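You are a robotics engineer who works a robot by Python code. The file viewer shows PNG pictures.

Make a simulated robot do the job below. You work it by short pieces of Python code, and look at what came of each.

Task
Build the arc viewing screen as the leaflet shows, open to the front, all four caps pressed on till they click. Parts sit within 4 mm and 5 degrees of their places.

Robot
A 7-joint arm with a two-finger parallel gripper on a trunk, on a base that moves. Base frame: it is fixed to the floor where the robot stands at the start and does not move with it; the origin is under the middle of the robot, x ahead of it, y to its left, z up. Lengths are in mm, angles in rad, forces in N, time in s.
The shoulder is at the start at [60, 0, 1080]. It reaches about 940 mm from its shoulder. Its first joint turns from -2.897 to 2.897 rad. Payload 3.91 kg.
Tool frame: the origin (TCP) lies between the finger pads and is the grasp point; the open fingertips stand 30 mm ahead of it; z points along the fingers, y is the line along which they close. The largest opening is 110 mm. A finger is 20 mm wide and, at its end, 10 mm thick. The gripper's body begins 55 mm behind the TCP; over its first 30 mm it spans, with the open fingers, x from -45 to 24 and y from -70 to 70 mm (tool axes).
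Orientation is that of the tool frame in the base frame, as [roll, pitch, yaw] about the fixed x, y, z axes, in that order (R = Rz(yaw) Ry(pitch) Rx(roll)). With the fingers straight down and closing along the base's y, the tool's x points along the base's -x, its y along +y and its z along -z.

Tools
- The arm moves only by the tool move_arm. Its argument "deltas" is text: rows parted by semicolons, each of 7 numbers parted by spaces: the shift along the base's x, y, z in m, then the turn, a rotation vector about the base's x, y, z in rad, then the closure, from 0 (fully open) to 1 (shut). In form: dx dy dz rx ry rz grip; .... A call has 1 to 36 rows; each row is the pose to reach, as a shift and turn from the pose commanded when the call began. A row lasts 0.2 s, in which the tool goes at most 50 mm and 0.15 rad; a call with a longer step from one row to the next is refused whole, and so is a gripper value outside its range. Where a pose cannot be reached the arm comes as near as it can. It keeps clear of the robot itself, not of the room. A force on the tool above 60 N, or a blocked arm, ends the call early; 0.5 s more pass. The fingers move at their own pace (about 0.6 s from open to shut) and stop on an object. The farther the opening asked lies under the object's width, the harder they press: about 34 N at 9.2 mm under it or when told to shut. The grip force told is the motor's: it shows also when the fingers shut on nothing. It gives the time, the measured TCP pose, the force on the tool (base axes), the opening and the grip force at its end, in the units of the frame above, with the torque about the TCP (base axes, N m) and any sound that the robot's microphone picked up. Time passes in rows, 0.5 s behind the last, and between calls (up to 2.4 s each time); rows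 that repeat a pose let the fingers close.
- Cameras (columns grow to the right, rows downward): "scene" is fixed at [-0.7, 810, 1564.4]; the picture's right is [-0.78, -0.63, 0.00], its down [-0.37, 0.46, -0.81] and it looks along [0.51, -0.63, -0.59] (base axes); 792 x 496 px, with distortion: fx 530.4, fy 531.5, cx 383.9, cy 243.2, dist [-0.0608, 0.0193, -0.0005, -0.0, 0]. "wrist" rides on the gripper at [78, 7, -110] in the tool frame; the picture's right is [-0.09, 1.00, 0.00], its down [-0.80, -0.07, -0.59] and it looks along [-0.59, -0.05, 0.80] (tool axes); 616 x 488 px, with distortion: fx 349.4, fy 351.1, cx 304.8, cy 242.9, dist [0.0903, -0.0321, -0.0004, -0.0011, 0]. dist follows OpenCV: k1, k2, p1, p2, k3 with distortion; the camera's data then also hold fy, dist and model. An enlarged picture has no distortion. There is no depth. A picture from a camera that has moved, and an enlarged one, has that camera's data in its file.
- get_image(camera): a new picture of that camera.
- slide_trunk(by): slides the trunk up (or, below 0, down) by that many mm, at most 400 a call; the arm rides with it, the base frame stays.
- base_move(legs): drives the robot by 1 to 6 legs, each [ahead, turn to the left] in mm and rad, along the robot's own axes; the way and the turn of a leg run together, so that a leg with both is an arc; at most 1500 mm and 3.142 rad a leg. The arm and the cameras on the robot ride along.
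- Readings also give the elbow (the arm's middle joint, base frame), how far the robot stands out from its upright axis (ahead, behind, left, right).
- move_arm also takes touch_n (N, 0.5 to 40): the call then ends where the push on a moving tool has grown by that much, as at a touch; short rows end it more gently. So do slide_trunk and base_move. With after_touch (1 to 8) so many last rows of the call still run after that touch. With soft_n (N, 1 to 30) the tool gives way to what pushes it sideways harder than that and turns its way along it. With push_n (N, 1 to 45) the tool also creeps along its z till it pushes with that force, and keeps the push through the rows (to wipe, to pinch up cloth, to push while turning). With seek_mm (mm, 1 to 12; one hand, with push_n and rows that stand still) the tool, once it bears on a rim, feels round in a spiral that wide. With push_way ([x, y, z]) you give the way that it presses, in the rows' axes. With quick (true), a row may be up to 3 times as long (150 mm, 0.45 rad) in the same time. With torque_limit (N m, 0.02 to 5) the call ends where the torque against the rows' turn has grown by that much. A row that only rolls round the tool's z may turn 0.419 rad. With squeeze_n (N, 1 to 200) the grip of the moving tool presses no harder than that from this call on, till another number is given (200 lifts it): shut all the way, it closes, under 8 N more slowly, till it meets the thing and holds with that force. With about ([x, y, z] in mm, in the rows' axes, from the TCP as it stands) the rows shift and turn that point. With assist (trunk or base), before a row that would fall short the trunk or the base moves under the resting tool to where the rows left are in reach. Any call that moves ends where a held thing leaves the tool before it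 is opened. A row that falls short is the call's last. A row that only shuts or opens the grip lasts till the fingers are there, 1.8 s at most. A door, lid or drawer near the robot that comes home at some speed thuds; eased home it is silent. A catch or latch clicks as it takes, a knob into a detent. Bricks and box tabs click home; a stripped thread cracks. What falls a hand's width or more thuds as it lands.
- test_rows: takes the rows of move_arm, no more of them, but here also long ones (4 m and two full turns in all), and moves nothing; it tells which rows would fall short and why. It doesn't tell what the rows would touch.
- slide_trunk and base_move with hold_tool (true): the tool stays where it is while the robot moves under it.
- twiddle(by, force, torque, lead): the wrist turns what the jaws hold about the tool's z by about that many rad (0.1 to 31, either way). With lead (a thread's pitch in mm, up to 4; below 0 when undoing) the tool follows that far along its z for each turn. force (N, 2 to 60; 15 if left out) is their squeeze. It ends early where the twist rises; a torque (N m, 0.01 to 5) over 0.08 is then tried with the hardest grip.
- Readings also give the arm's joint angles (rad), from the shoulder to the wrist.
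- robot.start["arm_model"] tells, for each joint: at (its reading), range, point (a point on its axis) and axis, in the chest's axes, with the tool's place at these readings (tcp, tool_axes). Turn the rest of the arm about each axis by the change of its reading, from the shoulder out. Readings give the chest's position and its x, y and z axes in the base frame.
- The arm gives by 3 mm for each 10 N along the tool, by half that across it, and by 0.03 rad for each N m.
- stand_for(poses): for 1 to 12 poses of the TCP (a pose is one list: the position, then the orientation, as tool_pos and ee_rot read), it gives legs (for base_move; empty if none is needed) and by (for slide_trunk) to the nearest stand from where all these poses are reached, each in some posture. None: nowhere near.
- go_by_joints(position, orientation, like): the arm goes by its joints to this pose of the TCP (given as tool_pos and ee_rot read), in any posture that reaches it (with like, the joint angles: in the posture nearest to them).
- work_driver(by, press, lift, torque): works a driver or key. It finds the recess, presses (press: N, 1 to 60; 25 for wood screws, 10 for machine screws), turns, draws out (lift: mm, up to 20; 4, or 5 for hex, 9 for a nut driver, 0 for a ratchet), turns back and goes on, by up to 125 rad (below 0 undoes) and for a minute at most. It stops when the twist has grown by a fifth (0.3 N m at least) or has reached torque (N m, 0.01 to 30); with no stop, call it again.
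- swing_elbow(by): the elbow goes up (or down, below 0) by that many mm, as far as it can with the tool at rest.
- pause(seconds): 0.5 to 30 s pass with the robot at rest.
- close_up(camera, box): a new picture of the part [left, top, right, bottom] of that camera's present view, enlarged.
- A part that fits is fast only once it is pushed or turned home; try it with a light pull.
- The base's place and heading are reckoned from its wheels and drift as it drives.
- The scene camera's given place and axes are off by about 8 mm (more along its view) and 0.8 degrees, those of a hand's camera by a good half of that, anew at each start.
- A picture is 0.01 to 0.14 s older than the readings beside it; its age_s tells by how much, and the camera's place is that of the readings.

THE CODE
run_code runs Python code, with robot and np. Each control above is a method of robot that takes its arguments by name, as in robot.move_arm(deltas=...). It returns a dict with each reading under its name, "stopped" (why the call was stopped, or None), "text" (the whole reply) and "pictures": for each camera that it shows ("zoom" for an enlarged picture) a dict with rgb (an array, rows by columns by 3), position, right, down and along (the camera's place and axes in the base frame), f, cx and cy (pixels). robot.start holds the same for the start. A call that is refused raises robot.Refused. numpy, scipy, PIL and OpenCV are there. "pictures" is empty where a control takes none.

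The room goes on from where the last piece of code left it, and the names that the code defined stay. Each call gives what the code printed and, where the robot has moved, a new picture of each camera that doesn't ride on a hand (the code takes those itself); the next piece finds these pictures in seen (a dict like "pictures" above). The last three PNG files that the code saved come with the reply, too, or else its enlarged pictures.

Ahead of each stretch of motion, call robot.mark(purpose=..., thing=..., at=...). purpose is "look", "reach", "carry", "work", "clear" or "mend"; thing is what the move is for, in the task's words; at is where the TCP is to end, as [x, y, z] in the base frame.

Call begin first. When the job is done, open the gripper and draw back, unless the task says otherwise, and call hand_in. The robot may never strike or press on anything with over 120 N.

Request:
begin()

```text
The code runs in /workdir/runs/start0.
time_s: 0.0
tool_pos: [428.2, -204.8, 1207.5]
ee_rot: [-3.141, -0.001, 3.141]
wrist_force: [0.3, 0.5, 0.0]
torque: [-0.04, -0.01, 0.03]
finger_gap: 109.9
grip_force: 0.0
joint angles: [0.464, 0.089, -0.047, 1.71, 0.003, 1.342, -0.513]
elbow: [122.7, -34.7, 1454.0]
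trunk travel left (down, up): [-525.0, 85.0]
robot x, y, heading: [-1.9, 1.6, -0.001]
stands out: [481.0, 250.0, 267.0, 275.0]
chest position: [-0.4, -0.2, 1080.5]
chest axes: [[1.0, 0.0, 0.0], [0.0, 1.0, 0.0], [0.0, 0.0, 1.0]]
at 0 s; pictures: scene
```

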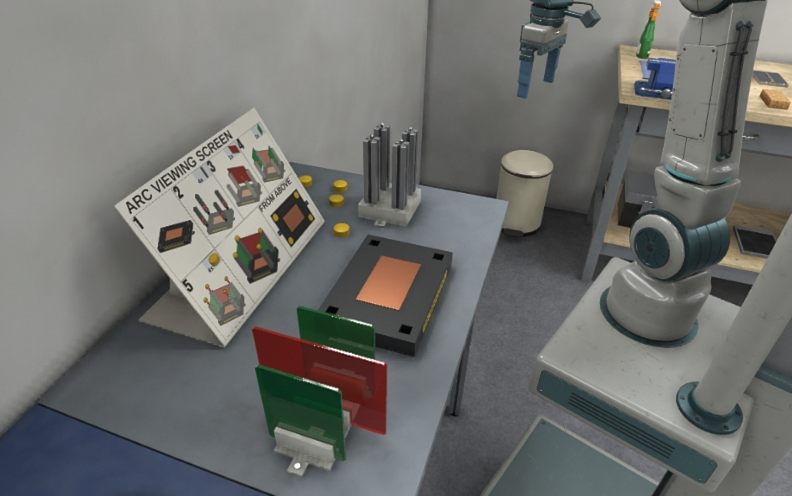

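```python
from PIL import Image
import cv2
print(robot.start.keys())
print(robot.start['text'])
print(robot.start['arm_model'])
def save(p,name):
    Image.fromarray(np.asarray(p['rgb']).astype(np.uint8)).save(name)
z=robot.close_up(camera='scene',box=[110,100,330,350])
p=z['pictures']['zoom']; save(p,'leaf.png'); print({k:v for k,v in p.items() if k!='rgb'},p['rgb'].shape)
w=robot.get_image(camera='wrist'); p=w['pictures']['wrist']; save(p,'w0.png'); print({k:v for k,v in p.items() if k!='rgb'})
```

```text
dict_keys(['stopped', 'text', 'time_s', 'tool_pos', 'ee_rot', 'wrist_force', 'torque', 'finger_gap', 'grip_force', 'joint angles', 'elbow', 'trunk travel left (down, up)', 'robot x, y, heading', 'stands out', 'chest position', 'chest axes', 'pictures', 'arm_model'])
time_s: 0.0
tool_pos: [428.2, -204.8, 1207.5]
ee_rot: [-3.141, -0.001, 3.141]
wrist_force: [0.3, 0.5, 0.0]
torque: [-0.04, -0.01, 0.03]
finger_gap: 109.9
grip_force: 0.0
joint angles: [0.464, 0.089, -0.047, 1.71, 0.003, 1.342, -0.513]
elbow: [122.7, -34.7, 1454.0]
trunk travel left (down, up): [-525.0, 85.0]
robot x, y, heading: [-1.9, 1.6, -0.001]
stands out: [481.0, 250.0, 267.0, 275.0]
chest position: [-0.4, -0.2, 1080.5]
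chest axes: [[1.0, 0.0, 0.0], [0.0, 1.0, 0.0], [0.0, 0.0, 1.0]]
{'at': [0.46478, 0.08954, -0.04677, 1.7099, 0.00419, 1.34216, -0.51243], 'range': [[-2.86234, 2.86234], [-1.46608, 2.05949], [-2.56563, 2.56563], [0.03491, 2.56563], [-2.86234, 2.86234], [-2.00713, 2.00713], [-3.00197, 3.00197]], 'point': [[60.0, 0.0, -159.9], [60.0, 0.0, 0.1], [69.1, -4.6, 113.6], [123.2, -33.7, 375.2], [225.8, -91.2, 386.6], [427.8, -204.8, 332.7], [427.8, -204.8, 262.7]], 'axis': [[0.0, 0.0, -1.0], [0.4482, 0.8939, 0.0], [0.0799, -0.0401, 0.996], [0.4893, 0.8721, -0.0041], [0.849, -0.4774, -0.2266], [0.4902, 0.8716, -0.0001], [0.0, -0.0001, -1.0]], 'slides': [False, False, False, False, False, False, False], 'tcp': [427.8, -204.9, 127.7], 'tool_axes': [[-1.0, -0.0001, 0.0], [-0.0001, 1.0, -0.0001], [0.0, -0.0001, -1.0]]}
{'position': array([-7.0000e-01,  8.1000e+02,  1.5644e+03]), 'right': array([-0.776 , -0.6308,  0.    ]), 'down': array([-0.3737,  0.4598, -0.8056]), 'along': array([ 0.5081, -0.6251, -0.5925]), 'f': 1039.7, 'cx': 722.4, 'cy': 285.2, 'age_s': 0.115} (498, 792, 3)
{'position': array([ 350.2, -199.3, 1316.8]), 'right': array([8.90e-02, 9.96e-01, 5.00e-04]), 'down': array([ 0.8009, -0.0718,  0.5945]), 'along': array([ 0.592 , -0.0525, -0.8041]), 'f': 349.4, 'cx': 304.8, 'cy': 242.9, 'fy': 351.1, 'dist': array([ 0.0903, -0.0321, -0.0004, -0.0011,  0.    ]), 'model': 'radial', 'age_s': 0.113}
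at 0 s; pictures: leaf.png, w0.png
```

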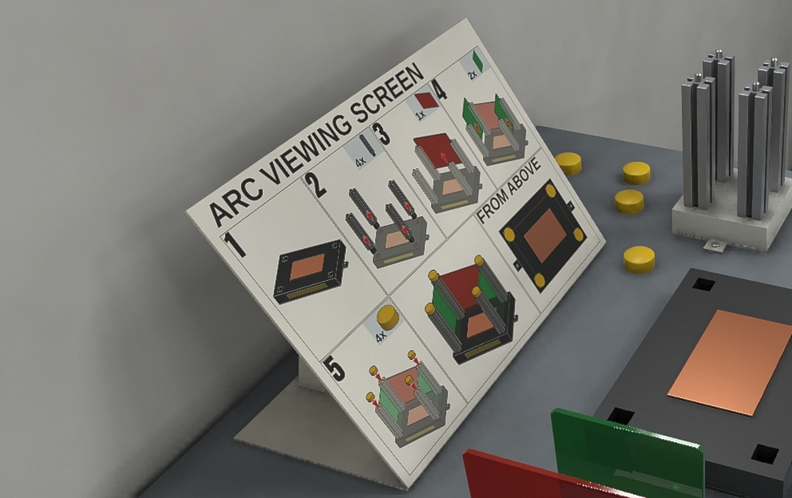

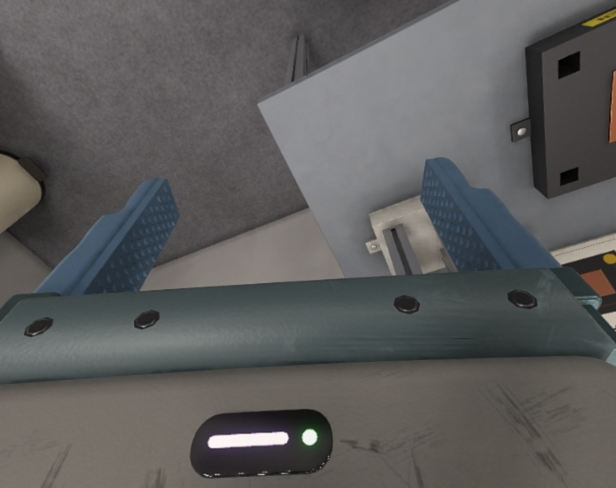

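```python
Z={}
def zoom(cam,box,name):
    z=robot.close_up(camera=cam,box=box); p=z['pictures']['zoom']; save(p,name+'.png'); Z[name]=p; return p
zoom('scene',[170,120,302,202],'l1')
zoom('scene',[140,180,272,262],'l2')
zoom('scene',[190,200,340,294],'l3')
```

```text
at 0 s; pictures: l1.png, l2.png, l3.png
```

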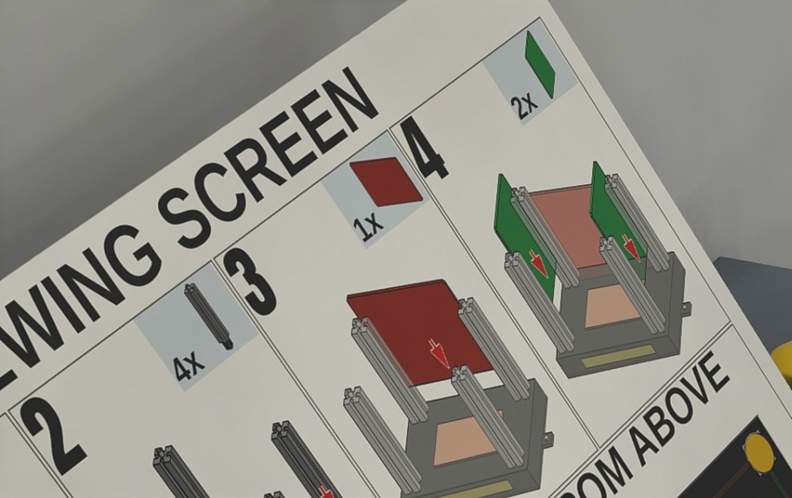

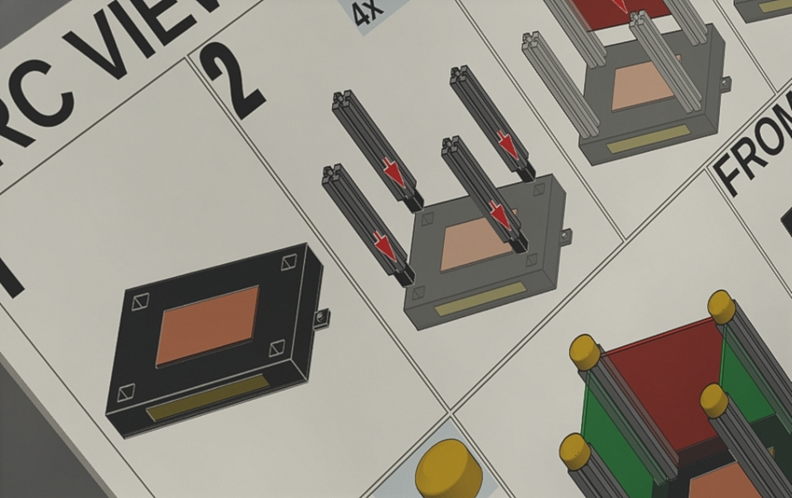

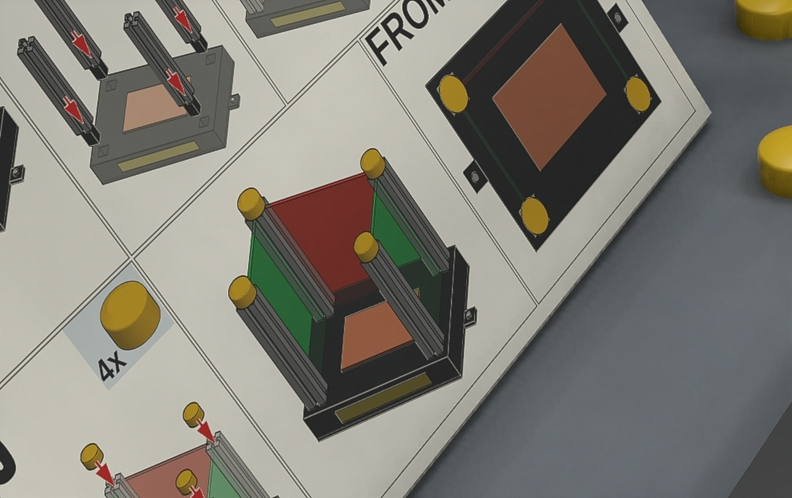

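```python
zoom('scene',[290,115,475,240],'posts')
zoom('scene',[285,225,505,365],'base')
zoom('scene',[190,295,490,485],'panels')
```

```text
at 0 s; pictures: posts.png, base.png, panels.png
```

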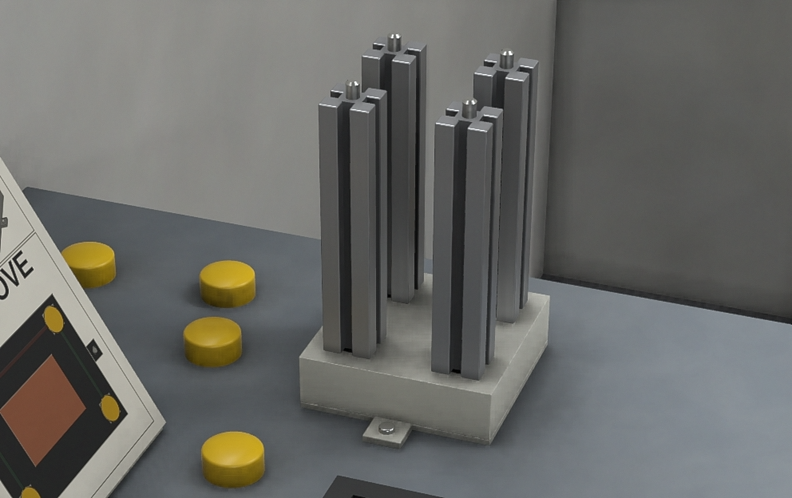

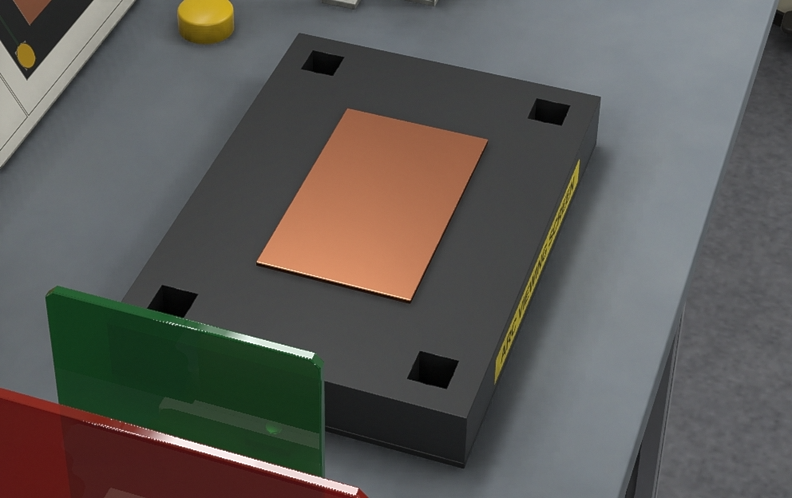

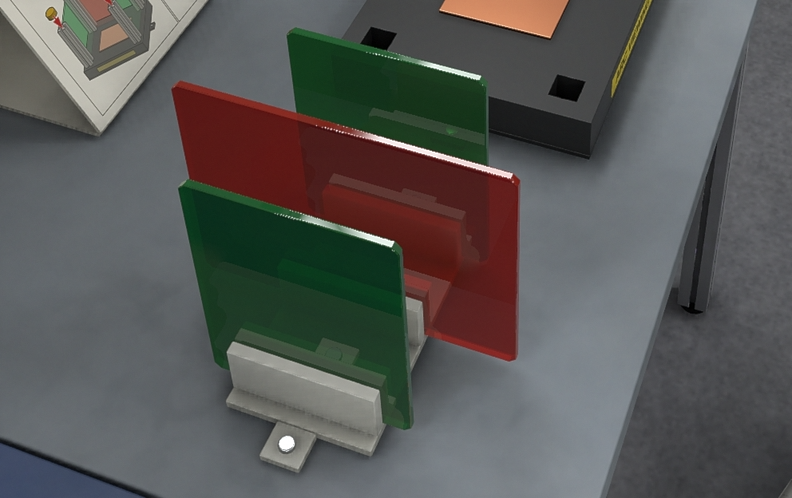

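```python
S0=robot.start['pictures']['scene']; print({k:v for k,v in S0.items() if k!='rgb'})
W0=w['pictures']['wrist']
p=zoom('wrist',[400,0,616,220],'w0a');print({k:v for k,v in p.items() if k!='rgb'},p['rgb'].shape)
zoom('wrist',[340,180,480,290],'w0b')
zoom('scene',[410,170,542,252],'corner')
print(w['text'])
```

```text
{'position': array([-7.0000e-01,  8.1000e+02,  1.5644e+03]), 'right': array([-0.776 , -0.6308,  0.    ]), 'down': array([-0.3737,  0.4598, -0.8056]), 'along': array([ 0.5081, -0.6251, -0.5925]), 'f': 530.4, 'cx': 383.9, 'cy': 243.2, 'fy': 531.5, 'dist': array([-0.0608,  0.0193, -0.0005, -0.    ,  0.    ]), 'model': 'radial', 'age_s': 0.115}
{'position': array([ 350.2, -199.3, 1316.8]), 'right': array([8.90e-02, 9.96e-01, 5.00e-04]), 'down': array([ 0.8009, -0.0718,  0.5945]), 'along': array([ 0.592 , -0.0525, -0.8041]), 'f': 806.9, 'cx': -75.7, 'cy': 537.6, 'age_s': 0.113} (488, 616, 3)
taken
at 0 s; pictures: w0a.png, w0b.png, corner.png
```

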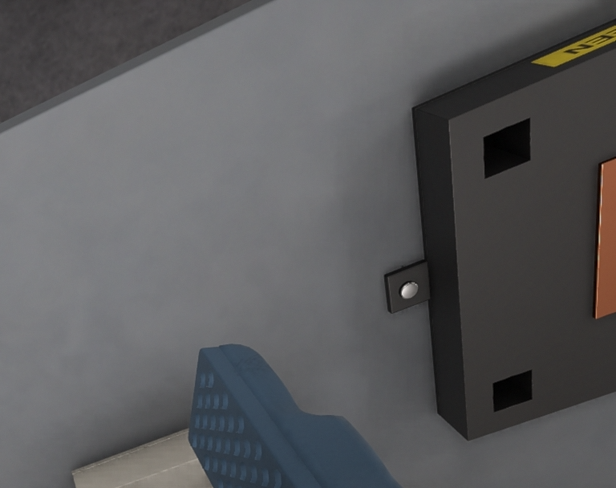

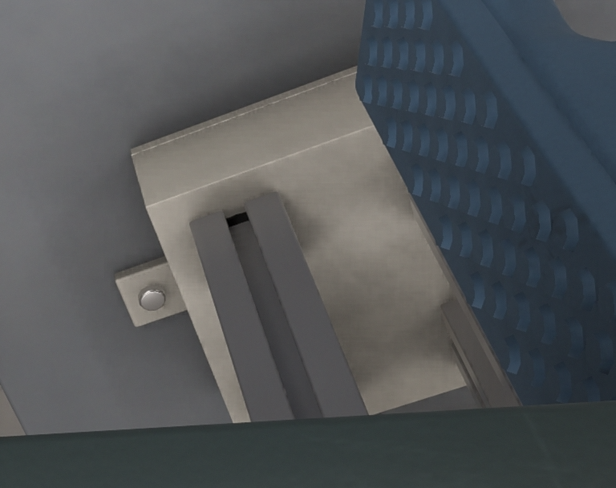

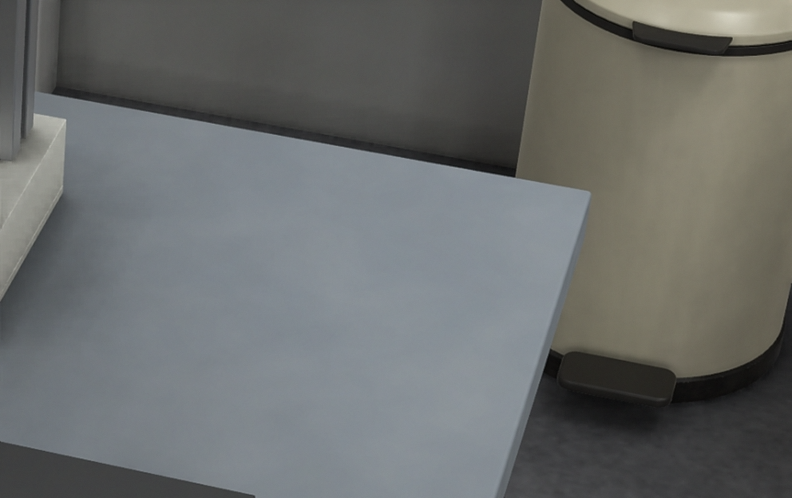

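```python
np.set_printoptions(precision=2,suppress=True,linewidth=160)
def ray(p,u,v):
    fx=p['f']; fy=p.get('fy',fx)
    if 'dist' in p and p['dist'] is not None:
        K=np.array([[fx,0,p['cx']],[0,fy,p['cy']],[0,0,1]])
        x,y=cv2.undistortPointsIter(np.array([[[u,v]]],float),K,np.array(p['dist'],float),None,None,(3,50,1e-9))[0,0] if hasattr(cv2,'undistortPointsIter') else cv2.undistortPoints(np.array([[[u,v]]],float),K,np.array(p['dist'],float))[0,0]
    else:
        x=(u-p['cx'])/fx; y=(v-p['cy'])/fy
    d=x*np.array(p['right'])+y*np.array(p['down'])+np.array(p['along'])
    return np.array(p['position'],float),d/np.linalg.norm(d)
def tri(rs):
    A=np.zeros((3,3));b=np.zeros(3)
    for o,d in rs:
        M=np.eye(3)-np.outer(d,d);A+=M;b+=M@o
    x=np.linalg.solve(A,b)
    return x,[round(float(np.linalg.norm(np.cross(x-o,d))),2) for o,d in rs]
def onz(p,u,v,z):
    o,d=ray(p,u,v); return o+d*(z-o[2])/d[2]
print('table corner',tri([ray(Z['corner'],589,192),ray(W0,258,104)]))
print('base FR top',tri([ray(Z['base'],601,97),ray(Z['w0a'],449,119)]))
print('base BR top',tri([ray(Z['base'],300,33),ray(Z['w0a'],469,439)]))
print('hole FR',tri([ray(Z['base'],549,111),ray(Z['w0a'],507,148)]))
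print('hole BR',tri([ray(Z['base'],322.5,63),ray(Z['w0a'],512.5,390.5)]))
print('rack corner',tri([ray(Z['posts'],550,296),ray(Z['w0b'],147,207)]))
print('rack corner bot',tri([ray(Z['posts'],548,343),ray(Z['w0b'],131,150)]))
```

```text
table corner (array([ 469.52, -267.5 ,  861.05]), [1.35, 1.35])
base FR top (array([439.53,  40.03, 896.47]), [0.76, 0.76])
base BR top (array([617.34, 102.74, 896.69]), [1.26, 1.26])
hole FR (array([454.9 ,  71.06, 897.07]), [0.98, 0.98])
hole BR (array([586.88, 117.69, 896.62]), [1.19, 1.19])
rack corner (array([ 640.95, -126.59,  896.59]), [1.1, 1.1])
rack corner bot (array([ 640.63, -126.68,  862.38]), [1.27, 1.27])
at 0 s; pictures: none, as the robot has not moved
```

```python
for n,(u,v) in dict(FR=(549,111),BR=(322.5,63),FL=(433,369.5),BL=(172,302),cFL=(468,417),cFR=(601,97),cBR=(300,33)).items(): print(n,onz(Z['base'],u,v,896.7))
for u,v in [(416,350),(459,359),(450,389),(407,380)]: print(onz(Z['base'],u,v,896.7))
print('rack')
for u,v in [(550,296),(491,394),(300,356)]: print(onz(Z['posts'],u,v,896.7))
print('caps')
for u,v in [(88,256),(227,275),(212,332),(233,449)]: print(onz(Z['posts'],u,v,878))
zoom('scene',[345,115,437,173],'ptop')
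zoom('scene',[345,175,437,233],'pbot')
zoom('scene',[275,168,385,238],'caps')
```

```text
FR [456.28  70.48 896.7 ]
BR [588.36 117.26 896.7 ]
FL [383.07 278.   896.7 ]
BL [515.54 324.17 896.7 ]
cFL [351.12 292.45 896.7 ]
cFR [440.24  40.19 896.7 ]
cBR [619.02 102.12 896.7 ]
[397.73 272.66 896.7 ]
[377.44 264.18 896.7 ]
[368.75 283.22 896.7 ]
[388.63 291.65 896.7 ]
rack
[ 642.35 -127.18  896.7 ]
[603.67 -15.52 896.7 ]
[716.62  23.19 896.7 ]
caps
[926.44  -3.57 878.  ]
[838.51 -42.99 878.  ]
[797.62  14.64 878.  ]
[700.49 100.38 878.  ]
at 0 s; pictures: ptop.png, pbot.png, caps.png
```

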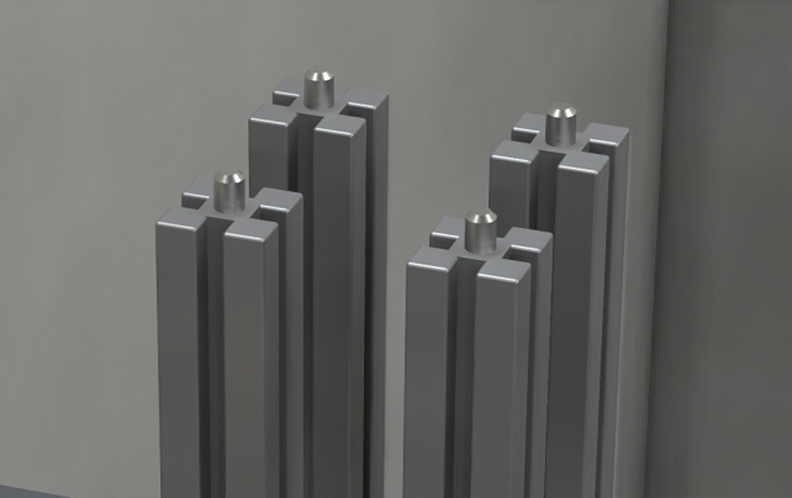

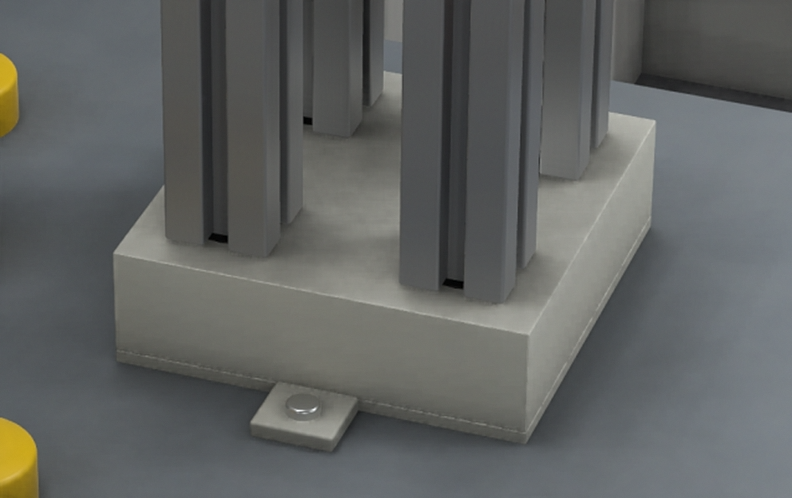

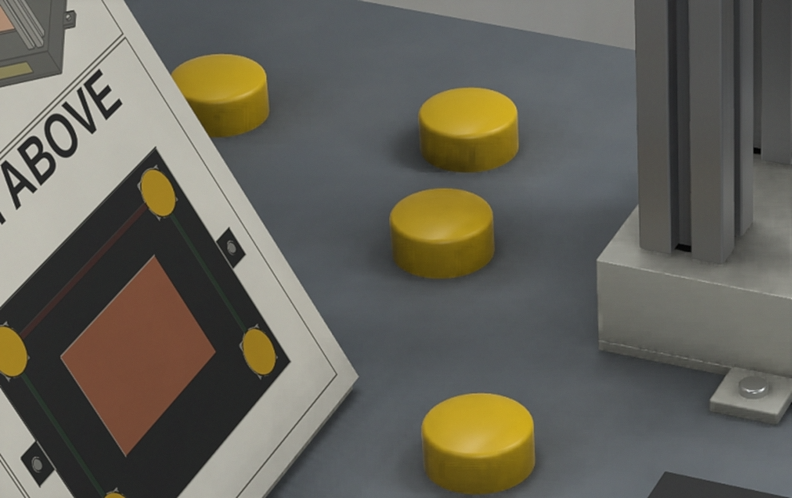

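```python
th=np.radians(19.45); U=np.array([np.cos(th),np.sin(th),0]); V=np.array([-np.sin(th),np.cos(th),0]); Zu=np.array([0,0,1.])
def uv(x): return np.array([x@U,x@V,x[2]])
def xy(a): return a[0]*U+a[1]*V+a[2]*Zu
def onplane(p,u,v,n,c):
    o,d=ray(p,u,v); return o+d*(c-o@n)/(d@n)
for n,(u,v) in dict(FR=(549,111),BR=(322.5,63),FL=(433,369.5),BL=(172,302),cFL=(468,417),cFR=(601,97),cBR=(300,33)).items(): print(n,uv(onz(Z['base'],u,v,896.7)))
print('rack')
for u,v in [(655,121),(528,335),(114,253)]: print(uv(onz(Z['pbot'],u,v,896.7)))
print('post feet')
for u,v in [(400,286),(502,303),(536,258),(166,241),(267,257),(302,213),(582,179),(608,141),(349,136),(383,93)]: print(uv(onz(Z['pbot'],u,v,896.7)))
vf=uv(onz(Z['pbot'],502,303,896.7))[1]
print('tops')
for u,v in [(406,265),(518,280),(156,224),(264,240)]: print(uv(onplane(Z['ptop'],u,v,V,vf)))
for u,v in [(481,212),(481,247),(229,174),(229,207)]: print(uv(onplane(Z['ptop'],u,v,V,vf-15)))
for u,v in [(562,106),(319,70)]: print(uv(onplane(Z['ptop'],u,v,V,vf-85)))
print('leaflet')
a=onz(Z['leaf'],409,489,861);b=onz(Z['leaf'],606,242,861);print(uv(a),uv(b),uv(onz(Z['leaf'],234,438,861)))
n=(b-a)/np.linalg.norm(b-a)
print(uv(onplane(Z['leaf'],187,210,n,a@n)),uv(onplane(Z['leaf'],466,17,n,b@n)))
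print('caps')
for (u,v) in [(220,77),(468,113),(442,216),(478,425)]: print(uv(onz(Z['caps'],u,v,877)))
for (u,v) in [(421,432),(535,432)]: print(uv(onz(Z['caps'],u,v,875)))
print('panel rack')
for (u,v) in [(226,403),(373,456),(261,459),(299,472)]: print(uv(onz(Z['panels'],u,v,861.5)))
zoom('scene',[240,395,390,485],'pan1')
zoom('scene',[240,298,400,398],'pan2')
```

```text
FR [453.71 -85.48 896.7 ]
BR [593.83 -85.35 896.7 ]
FL [453.78 134.58 896.7 ]
BL [594.06 134.01 896.7 ]
cFL [428.47 158.84 896.7 ]
cFR [ 428.5 -108.7  896.7]
cBR [ 617.7  -109.83  896.7 ]
rack
[ 563.59 -333.77  896.7 ]
[ 563.83 -214.74  896.7 ]
[ 683.29 -215.65  896.7 ]
post feet
[ 603.93 -226.18  896.7 ]
[ 575.23 -227.4   896.7 ]
[ 573.47 -252.16  896.7 ]
[ 672.12 -226.22  896.7 ]
[ 643.05 -227.85  896.7 ]
[ 641.84 -252.59  896.7 ]
[ 573.88 -296.15  896.7 ]
[ 573.04 -318.54  896.7 ]
[ 643.47 -296.33  896.7 ]
[ 642.3  -322.53  896.7 ]
tops
[ 604.07 -227.4  1055.67]
[ 574.42 -227.4  1056.41]
[ 671.83 -227.4  1056.09]
[ 642.29 -227.4  1056.38]
[ 589.28 -242.4  1065.87]
[ 589.09 -242.4  1056.26]
[ 657.36 -242.4  1065.65]
[ 657.49 -242.4  1056.43]
[ 589.7 -312.4 1065.1]
[ 658.02 -312.4  1065.21]
leaflet
Traceback (most recent call last):
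  File "code7", line 18, in <module>
    a=onz(Z['leaf'],409,489,861);b=onz(Z['leaf'],606,242,861);print(uv(a),uv(b),uv(onz(Z['leaf'],234,438,861)))
          ~^^^^^^^^
KeyError: 'leaf'
at 0 s; pictures: none, as the robot has not moved
```

```python
Z['leaf']=z['pictures']['zoom']
print('leaflet')
a=onz(Z['leaf'],409,489,861);b=onz(Z['leaf'],606,242,861);print(uv(a),uv(b),uv(onz(Z['leaf'],234,438,861)))
n=(b-a)/np.linalg.norm(b-a)
print(uv(onplane(Z['leaf'],187,210,n,a@n)),uv(onplane(Z['leaf'],466,17,n,b@n)))
print('caps')
for (u,v) in [(220,77),(468,113),(442,216),(478,425)]: print(uv(onz(Z['caps'],u,v,877)))
for (u,v) in [(421,432),(535,432)]: print(uv(onz(Z['caps'],u,v,875)))
print('panel rack')
for (u,v) in [(226,403),(373,456),(261,459),(299,472)]: print(uv(onz(Z['panels'],u,v,861.5)))
print('table',uv(onz(S0,507,202,861)),uv(onz(S0,418,494,861)),uv(onz(S0,38,403,861)),uv(onz(Z['posts'],28,187,861)))
zoom('scene',[240,395,390,485],'pan1')
zoom('scene',[240,298,400,398],'pan2')
zoom('scene',[470,0,640,106],'hand')
```

```text
leaflet
[752.52 250.49 861.  ] [ 753.07 -172.31  861.  ] [945.91 250.89 861.  ]
[ 900.99  250.69 1126.15] [ 902.52 -172.11 1125.02]
caps
[ 873.89 -315.18  877.  ]
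[ 777.17 -321.65  877.  ]
[ 757.21 -253.    877.  ]
[ 694.64 -139.6   877.  ]
[ 711.53 -132.45  875.  ]
[ 677.09 -144.75  875.  ]
panel rack
[570.37 402.59 861.5 ]
[478.44 403.73 861.5 ]
[535.56 425.99 861.5 ]
[512.53 425.72 861.5 ]
table [ 358.14 -404.69  861.  ] [351.21 394.65 861.  ] [971.73 463.   861.  ] [ 972.15 -413.58  861.  ]
at 0 s; pictures: pan1.png, pan2.png, hand.png
```

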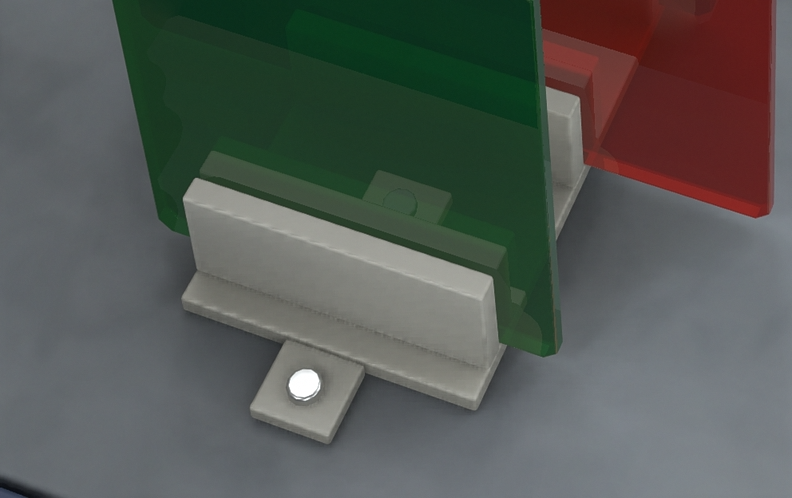

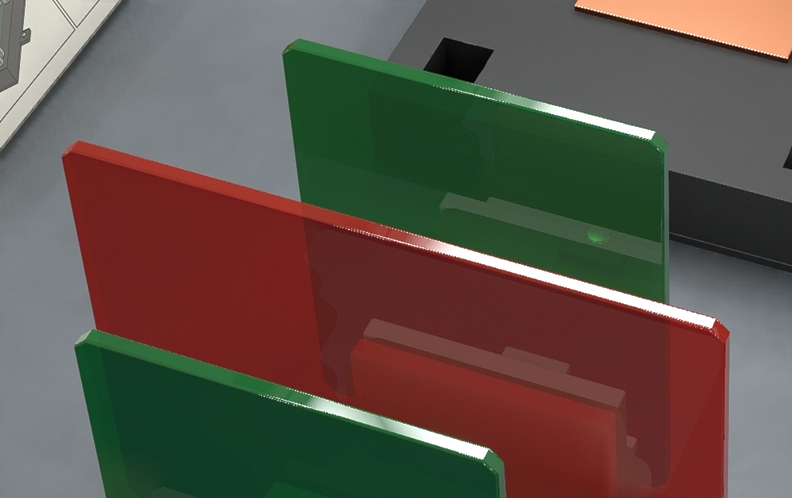

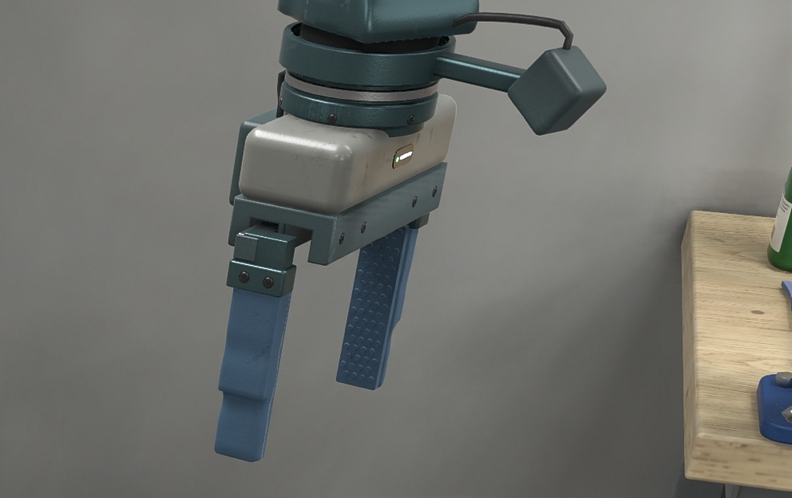

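```python
from scipy.spatial.transform import Rotation as Rot
o,d=ray(S0,650,314); print(tri([(o,d),(np.array([60,0,0.]),Zu)]))
zp=tri([(o,d),(np.array([60,0,0.]),Zu)])[0][2]
for u,v in [(537,360),(613,257),(738,459)]: print(onz(S0,u,v,zp))
for zz in (200,250,300): print(zz,onz(S0,541,416,zz))
print('leg',uv(onz(S0,452,415,0)),uv(onz(W0,299,36,0)))
def Rtool(yaw,tilt=0): # yaw: turn about z from the start orientation
    return Rot.from_rotvec([0,0,yaw]).as_matrix()@Rot.from_rotvec([0,tilt,0]).as_matrix()@np.diag([-1.,1,-1])
def rpy(R): return Rot.from_matrix(R).as_euler('xyz')
def pose(a,yaw): return list(map(float,list(xy(a))+list(rpy(Rtool(yaw)))))
ps=[pose([658,-311,1040],th),pose([658,-311,1120],th),pose([454,-85,1040],th),pose([454,-85,1250],th),pose([594,134,1040],th),pose([524,385,1000],th),pose([524,385,1220],th),pose([594,25,1220],th+np.pi/2)]
print(robot.stand_for(poses=ps)['text'])
caps_ps=[pose([874,-315,893],th),pose([777,-322,893],th),pose([874,-315,1000],th)]
print(robot.stand_for(poses=ps+caps_ps)['text'])
print(robot.stand_for(poses=caps_ps)['text'])
zoom('scene',[400,230,792,496],'rob')
```

```text
(array([ 58.06,  -0.14, 921.51]), [1.94, 1.94])
[165.64 220.69 921.51]
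[ 166.23 -120.7   921.51]
[-127.71  210.99  921.51]
200 [ 242.08 -244.58  200.  ]
250 [ 233.18 -205.94  250.  ]
300 [ 224.28 -167.29  300.  ]
leg [ 423.16 -371.2     0.  ] [ 395.56 -384.04    0.  ]
legs: [[150.0, 0.0], [0.0, 0.262]]
by: 0.0
legs: None
by: None
legs: [[0.0, 0.197], [382.4, 0.0], [0.0, 0.326]]
by: -200.0
at 0 s; pictures: scene, rob.png
```

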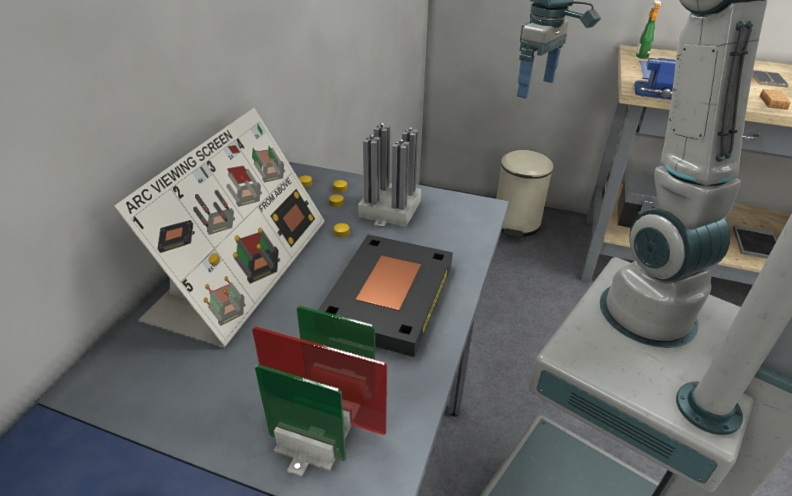

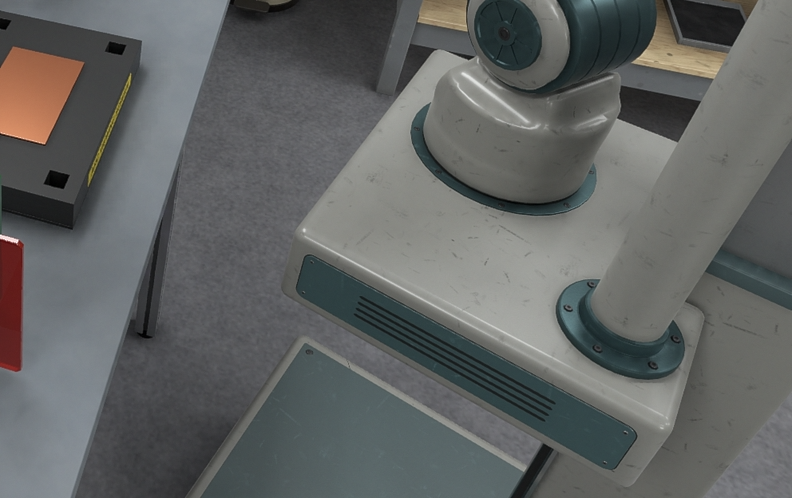

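```python
cur=robot.start
def P_(r): return np.array(r['tool_pos'],float)
def R_(r): return Rot.from_euler('xyz',r['ee_rot']).as_matrix()
def rowtxt(rows): return '; '.join(' '.join('%.5f'%x for x in r) for r in rows)
def mkrow(p0,R0,p,R,g): return list((np.array(p)-p0)/1000)+list(Rot.from_matrix(R@R0.T).as_rotvec())+[g]
print(onplane(Z['rob'],284,292,np.array([0,1.,0]),221))
def test_stand(cu,cv,h,items):
    c=xy([cu,cv,0]); Rh=Rot.from_rotvec([0,0,h]).as_matrix()
    for a,yaw in items:
        p=Rh.T@(xy(a)-c); R=Rh.T@Rtool(yaw)
        t=robot.test_rows(deltas=rowtxt([mkrow(P_(cur),R_(cur),p,R,0)]))
        print(a,round(yaw-th,2),t['text'][:300].replace('\n',' | '))
items=[([874,-315,893],th),([874,-315,980],th),([454,-85,1030],th),([454,-85,1090],th),([524,-85,1050],th),([524,385,1230],th),([524,385,1010],th),([594,25,1230],th+np.pi/2),([594,25,1230],th-np.pi/2),([454,134,1030],th)]
test_stand(135,-110,th,items)
```

```text
[163.35 221.   847.37]
[874, -315, 893] 0.0 every row is in reach
[874, -315, 980] 0.0 every row is in reach
[454, -85, 1030] 0.0 every row is in reach
[454, -85, 1090] 0.0 every row is in reach
[524, -85, 1050] 0.0 every row is in reach
[524, 385, 1230] 0.0 every row is in reach
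[524, 385, 1010] 0.0 every row is in reach
[594, 25, 1230] 1.57 every row is in reach
[594, 25, 1230] -1.57 every row is in reach
[454, 134, 1030] 0.0 every row is in reach
at 0 s; pictures: scene
```

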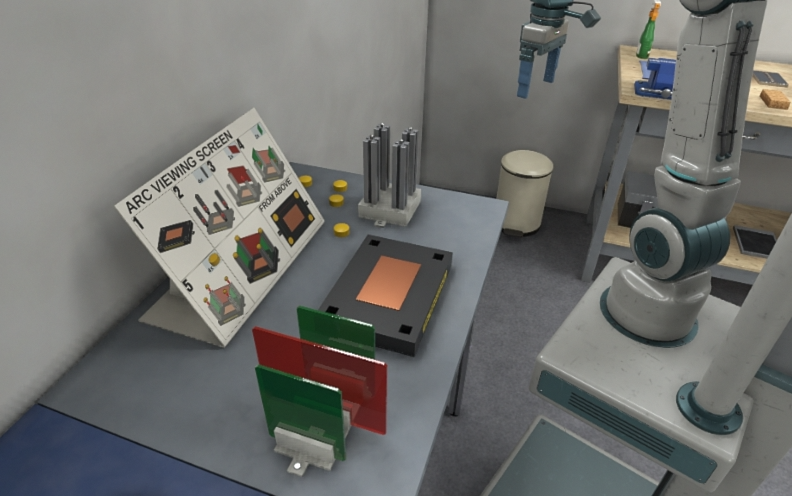

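```python
zoom('scene',[420,310,620,435],'leg_s')
zoom('wrist',[240,15,360,110],'leg_w')
items=[([874,-315,893],th),([884,-318,893],th),([894,-322,893],th),([454,-85,1030],th),([444,-85,1030],th),([434,-85,1030],th),([424,-85,1030],th)]
test_stand(145,-65,th,items)
```

```text
[874, -315, 893] 0.0 every row is in reach
[884, -318, 893] 0.0 every row is in reach
[894, -322, 893] 0.0 every row is in reach
[454, -85, 1030] 0.0 every row is in reach
[444, -85, 1030] 0.0 every row is in reach
[434, -85, 1030] 0.0 would fall short: row 1 (row 1: joint 4 at its end (1 is at the shoulder); short by 7.0 mm and 0.0 rad; the last pose is in reach with the trunk moved by -50.0 mm; with assist the robot looks for a place from which the rows are in reach)
[424, -85, 1030] 0.0 would fall short: row 1 (row 1: joint 4 at its end (1 is at the shoulder); short by 16.0 mm and 0.0 rad; the last pose is in reach with the trunk moved by -50.0 mm; with assist the robot looks for a place from which the rows are in reach)
at 0 s; pictures: scene, leg_s.png, leg_w.png
```

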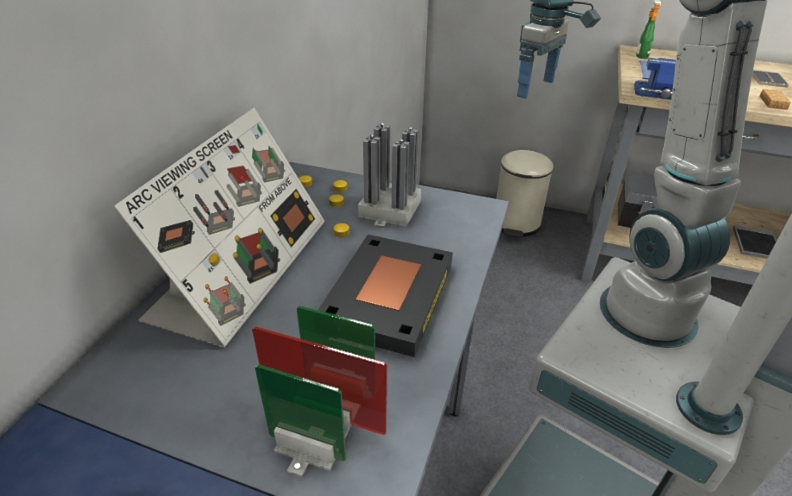

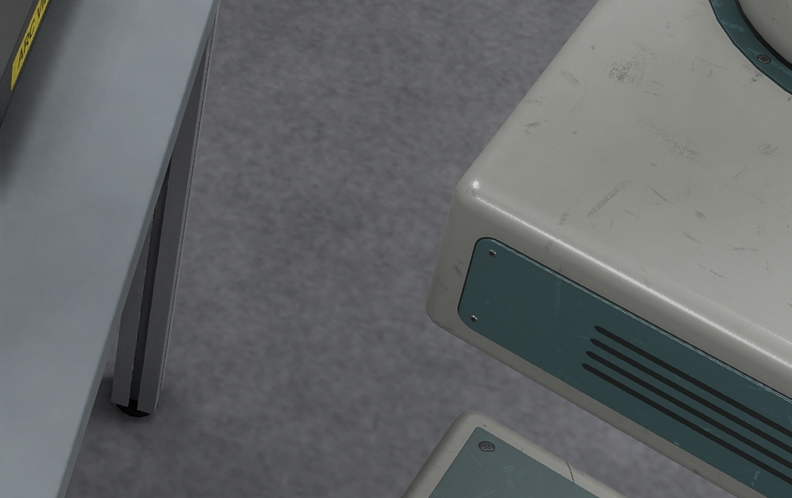

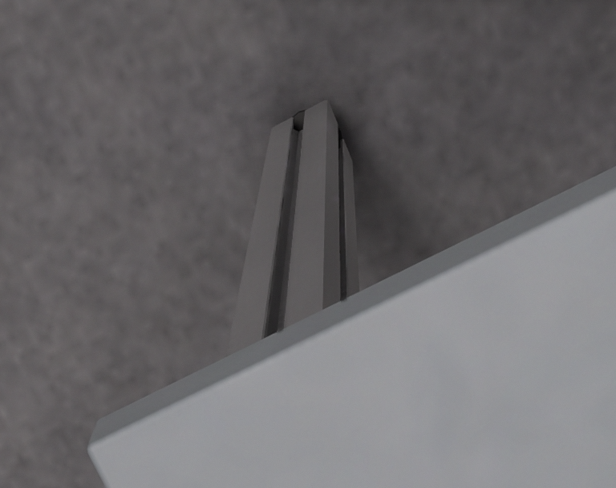

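```python
L=tri([ray(Z['leg_s'],154,413),ray(Z['leg_w'],328,100)]);print(uv(L[0]),L[1])
def simlegs(legs):
    x=np.array([-1.9,1.6,0]);h=0;mu=0;ml=1e9
    for a,t in legs:
        for i in range(100):
            h+=t/200;x=x+a/100*np.array([np.cos(h),np.sin(h),0]);h+=t/200
            Rh=Rot.from_rotvec([0,0,h]).as_matrix()
            mu=max([mu]+[uv(x+Rh@np.array(c))[0] for c in [(170,222,0),(170,-122,0)]])
            q=Rh.T@(L[0]-x); ml=min(ml,np.hypot(max(abs(q[0])-250,0),max(abs(q[1])-245,0)))
    return uv(x),h,mu,ml
for legs in ([[40,-0.42],[118,0.76]],[[50,-0.42],[108,0.76]],[[30,-0.45],[128,0.79]],[[50,-0.35],[105,0.69]]): print(legs,simlegs(legs))
```

```text
[ 396.19 -366.5    15.06] [1.34, 1.34]
[[40, -0.42], [118, 0.76]] (array([139.59, -61.26,   0.  ]), 0.3400000000000027, np.float64(322.1371698728666), np.float64(55.30723626337))
[[50, -0.42], [108, 0.76]] (array([138.99, -62.83,   0.  ]), 0.3400000000000027, np.float64(326.751236206677), np.float64(53.89552729557943))
[[30, -0.45], [128, 0.79]] (array([139. , -61.7,   0. ]), 0.34000000000000324, np.float64(319.17778883027535), np.float64(55.36422285417389))
[[50, -0.35], [105, 0.69]] (array([138.93, -57.1 ,   0.  ]), 0.34000000000000224, np.float64(322.62973704085204), np.float64(59.17090898282255))
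at 0 s; pictures: none, as the robot has not moved
```

```python
robot.mark(purpose='reach',thing='post',at=list(map(float,xy([568,-268,1207]))))
cur=robot.base_move(legs=[[50,-0.42],[108,0.76]])
print(cur['text'])
VIEWS={}
def wview(name):
    p=robot.get_image(camera='wrist')['pictures']['wrist']; p=dict(p); p['tp']=P_(cur); p['tR']=R_(cur); VIEWS[name]=p; save(p,name+'.png'); return p
def zoom(cam,box,name):
    p=dict(robot.close_up(camera=cam,box=[int(round(b)) for b in box])['pictures']['zoom']); p['tp']=P_(cur); p['tR']=R_(cur); p['cam']=cam; save(p,name+'.png'); Z[name]=p; return p
wview('w1')
```

```text
time_s: 3.7
tool_pos: [626.5, -69.7, 1207.7]
ee_rot: [3.141, -0.001, -2.813]
wrist_force: [-0.9, -0.2, -0.3]
torque: [0.0, 0.01, -0.02]
finger_gap: 109.9
grip_force: 0.1
joint angles: [0.464, 0.089, -0.047, 1.712, 0.003, 1.34, -0.511]
elbow: [284.4, -8.9, 1456.1]
trunk travel left (down, up): [-525.0, 85.0]
robot x, y, heading: [154.8, -9.6, 0.328]
stands out: [480.0, 250.0, 267.0, 275.0]
chest position: [155.8, -15.3, 1081.5]
chest axes: [[0.9464, 0.3229, 0.0], [-0.3229, 0.9464, 0.0], [0.0, 0.0, 1.0]]
at 4 s; pictures: scene, w1.png
```

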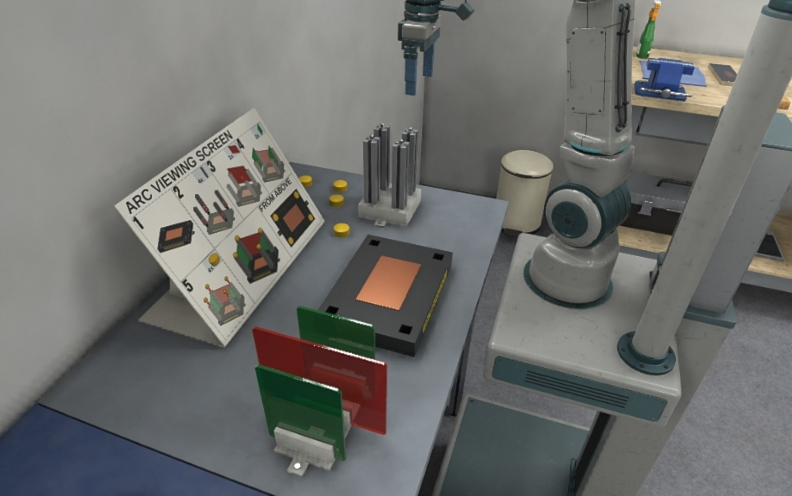

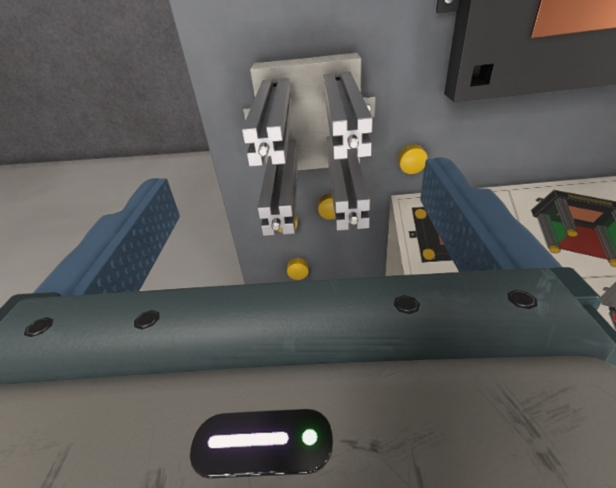

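```python
zoom('wrist',[230,110,390,237],'w1posts')
zoom('wrist',[110,160,213,242],'w1fR')
zoom('wrist',[390,135,493,217],'w1fL')
```

```text
at 4 s; pictures: w1posts.png, w1fR.png, w1fL.png
```

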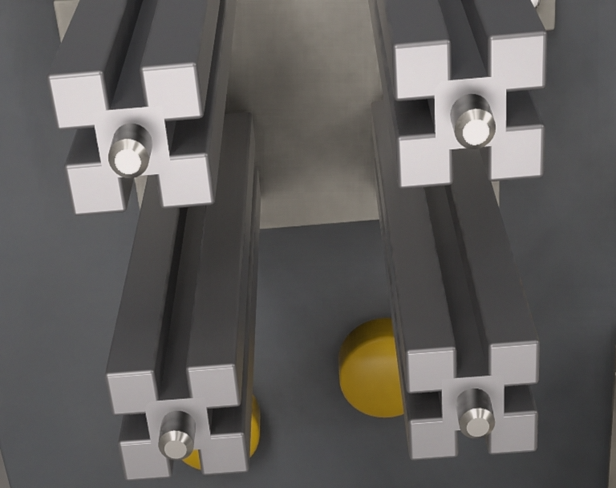

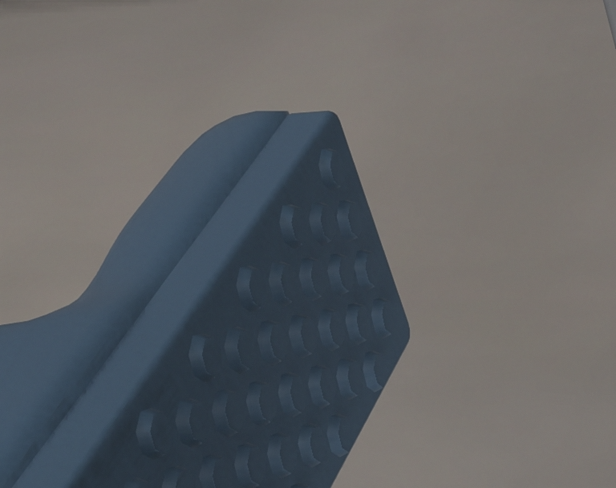

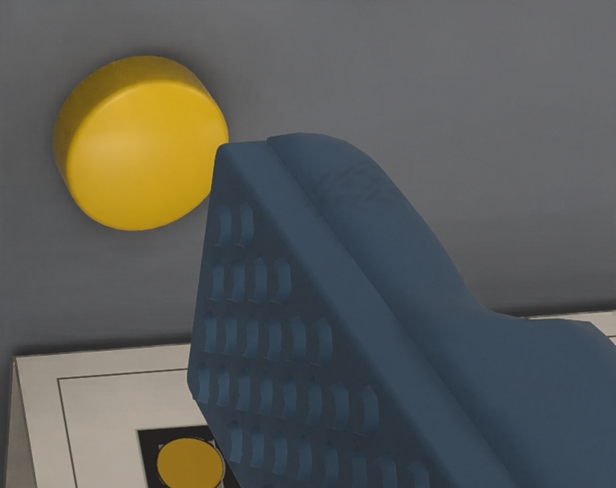

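```python
zoom('wrist',[425,0,565,111],'w1base')
zoom('wrist',[235,40,385,159],'w1rack')
zoom('scene',[355,25,487,107],'s1hand')
```

```text
at 4 s; pictures: w1base.png, w1rack.png, s1hand.png
```

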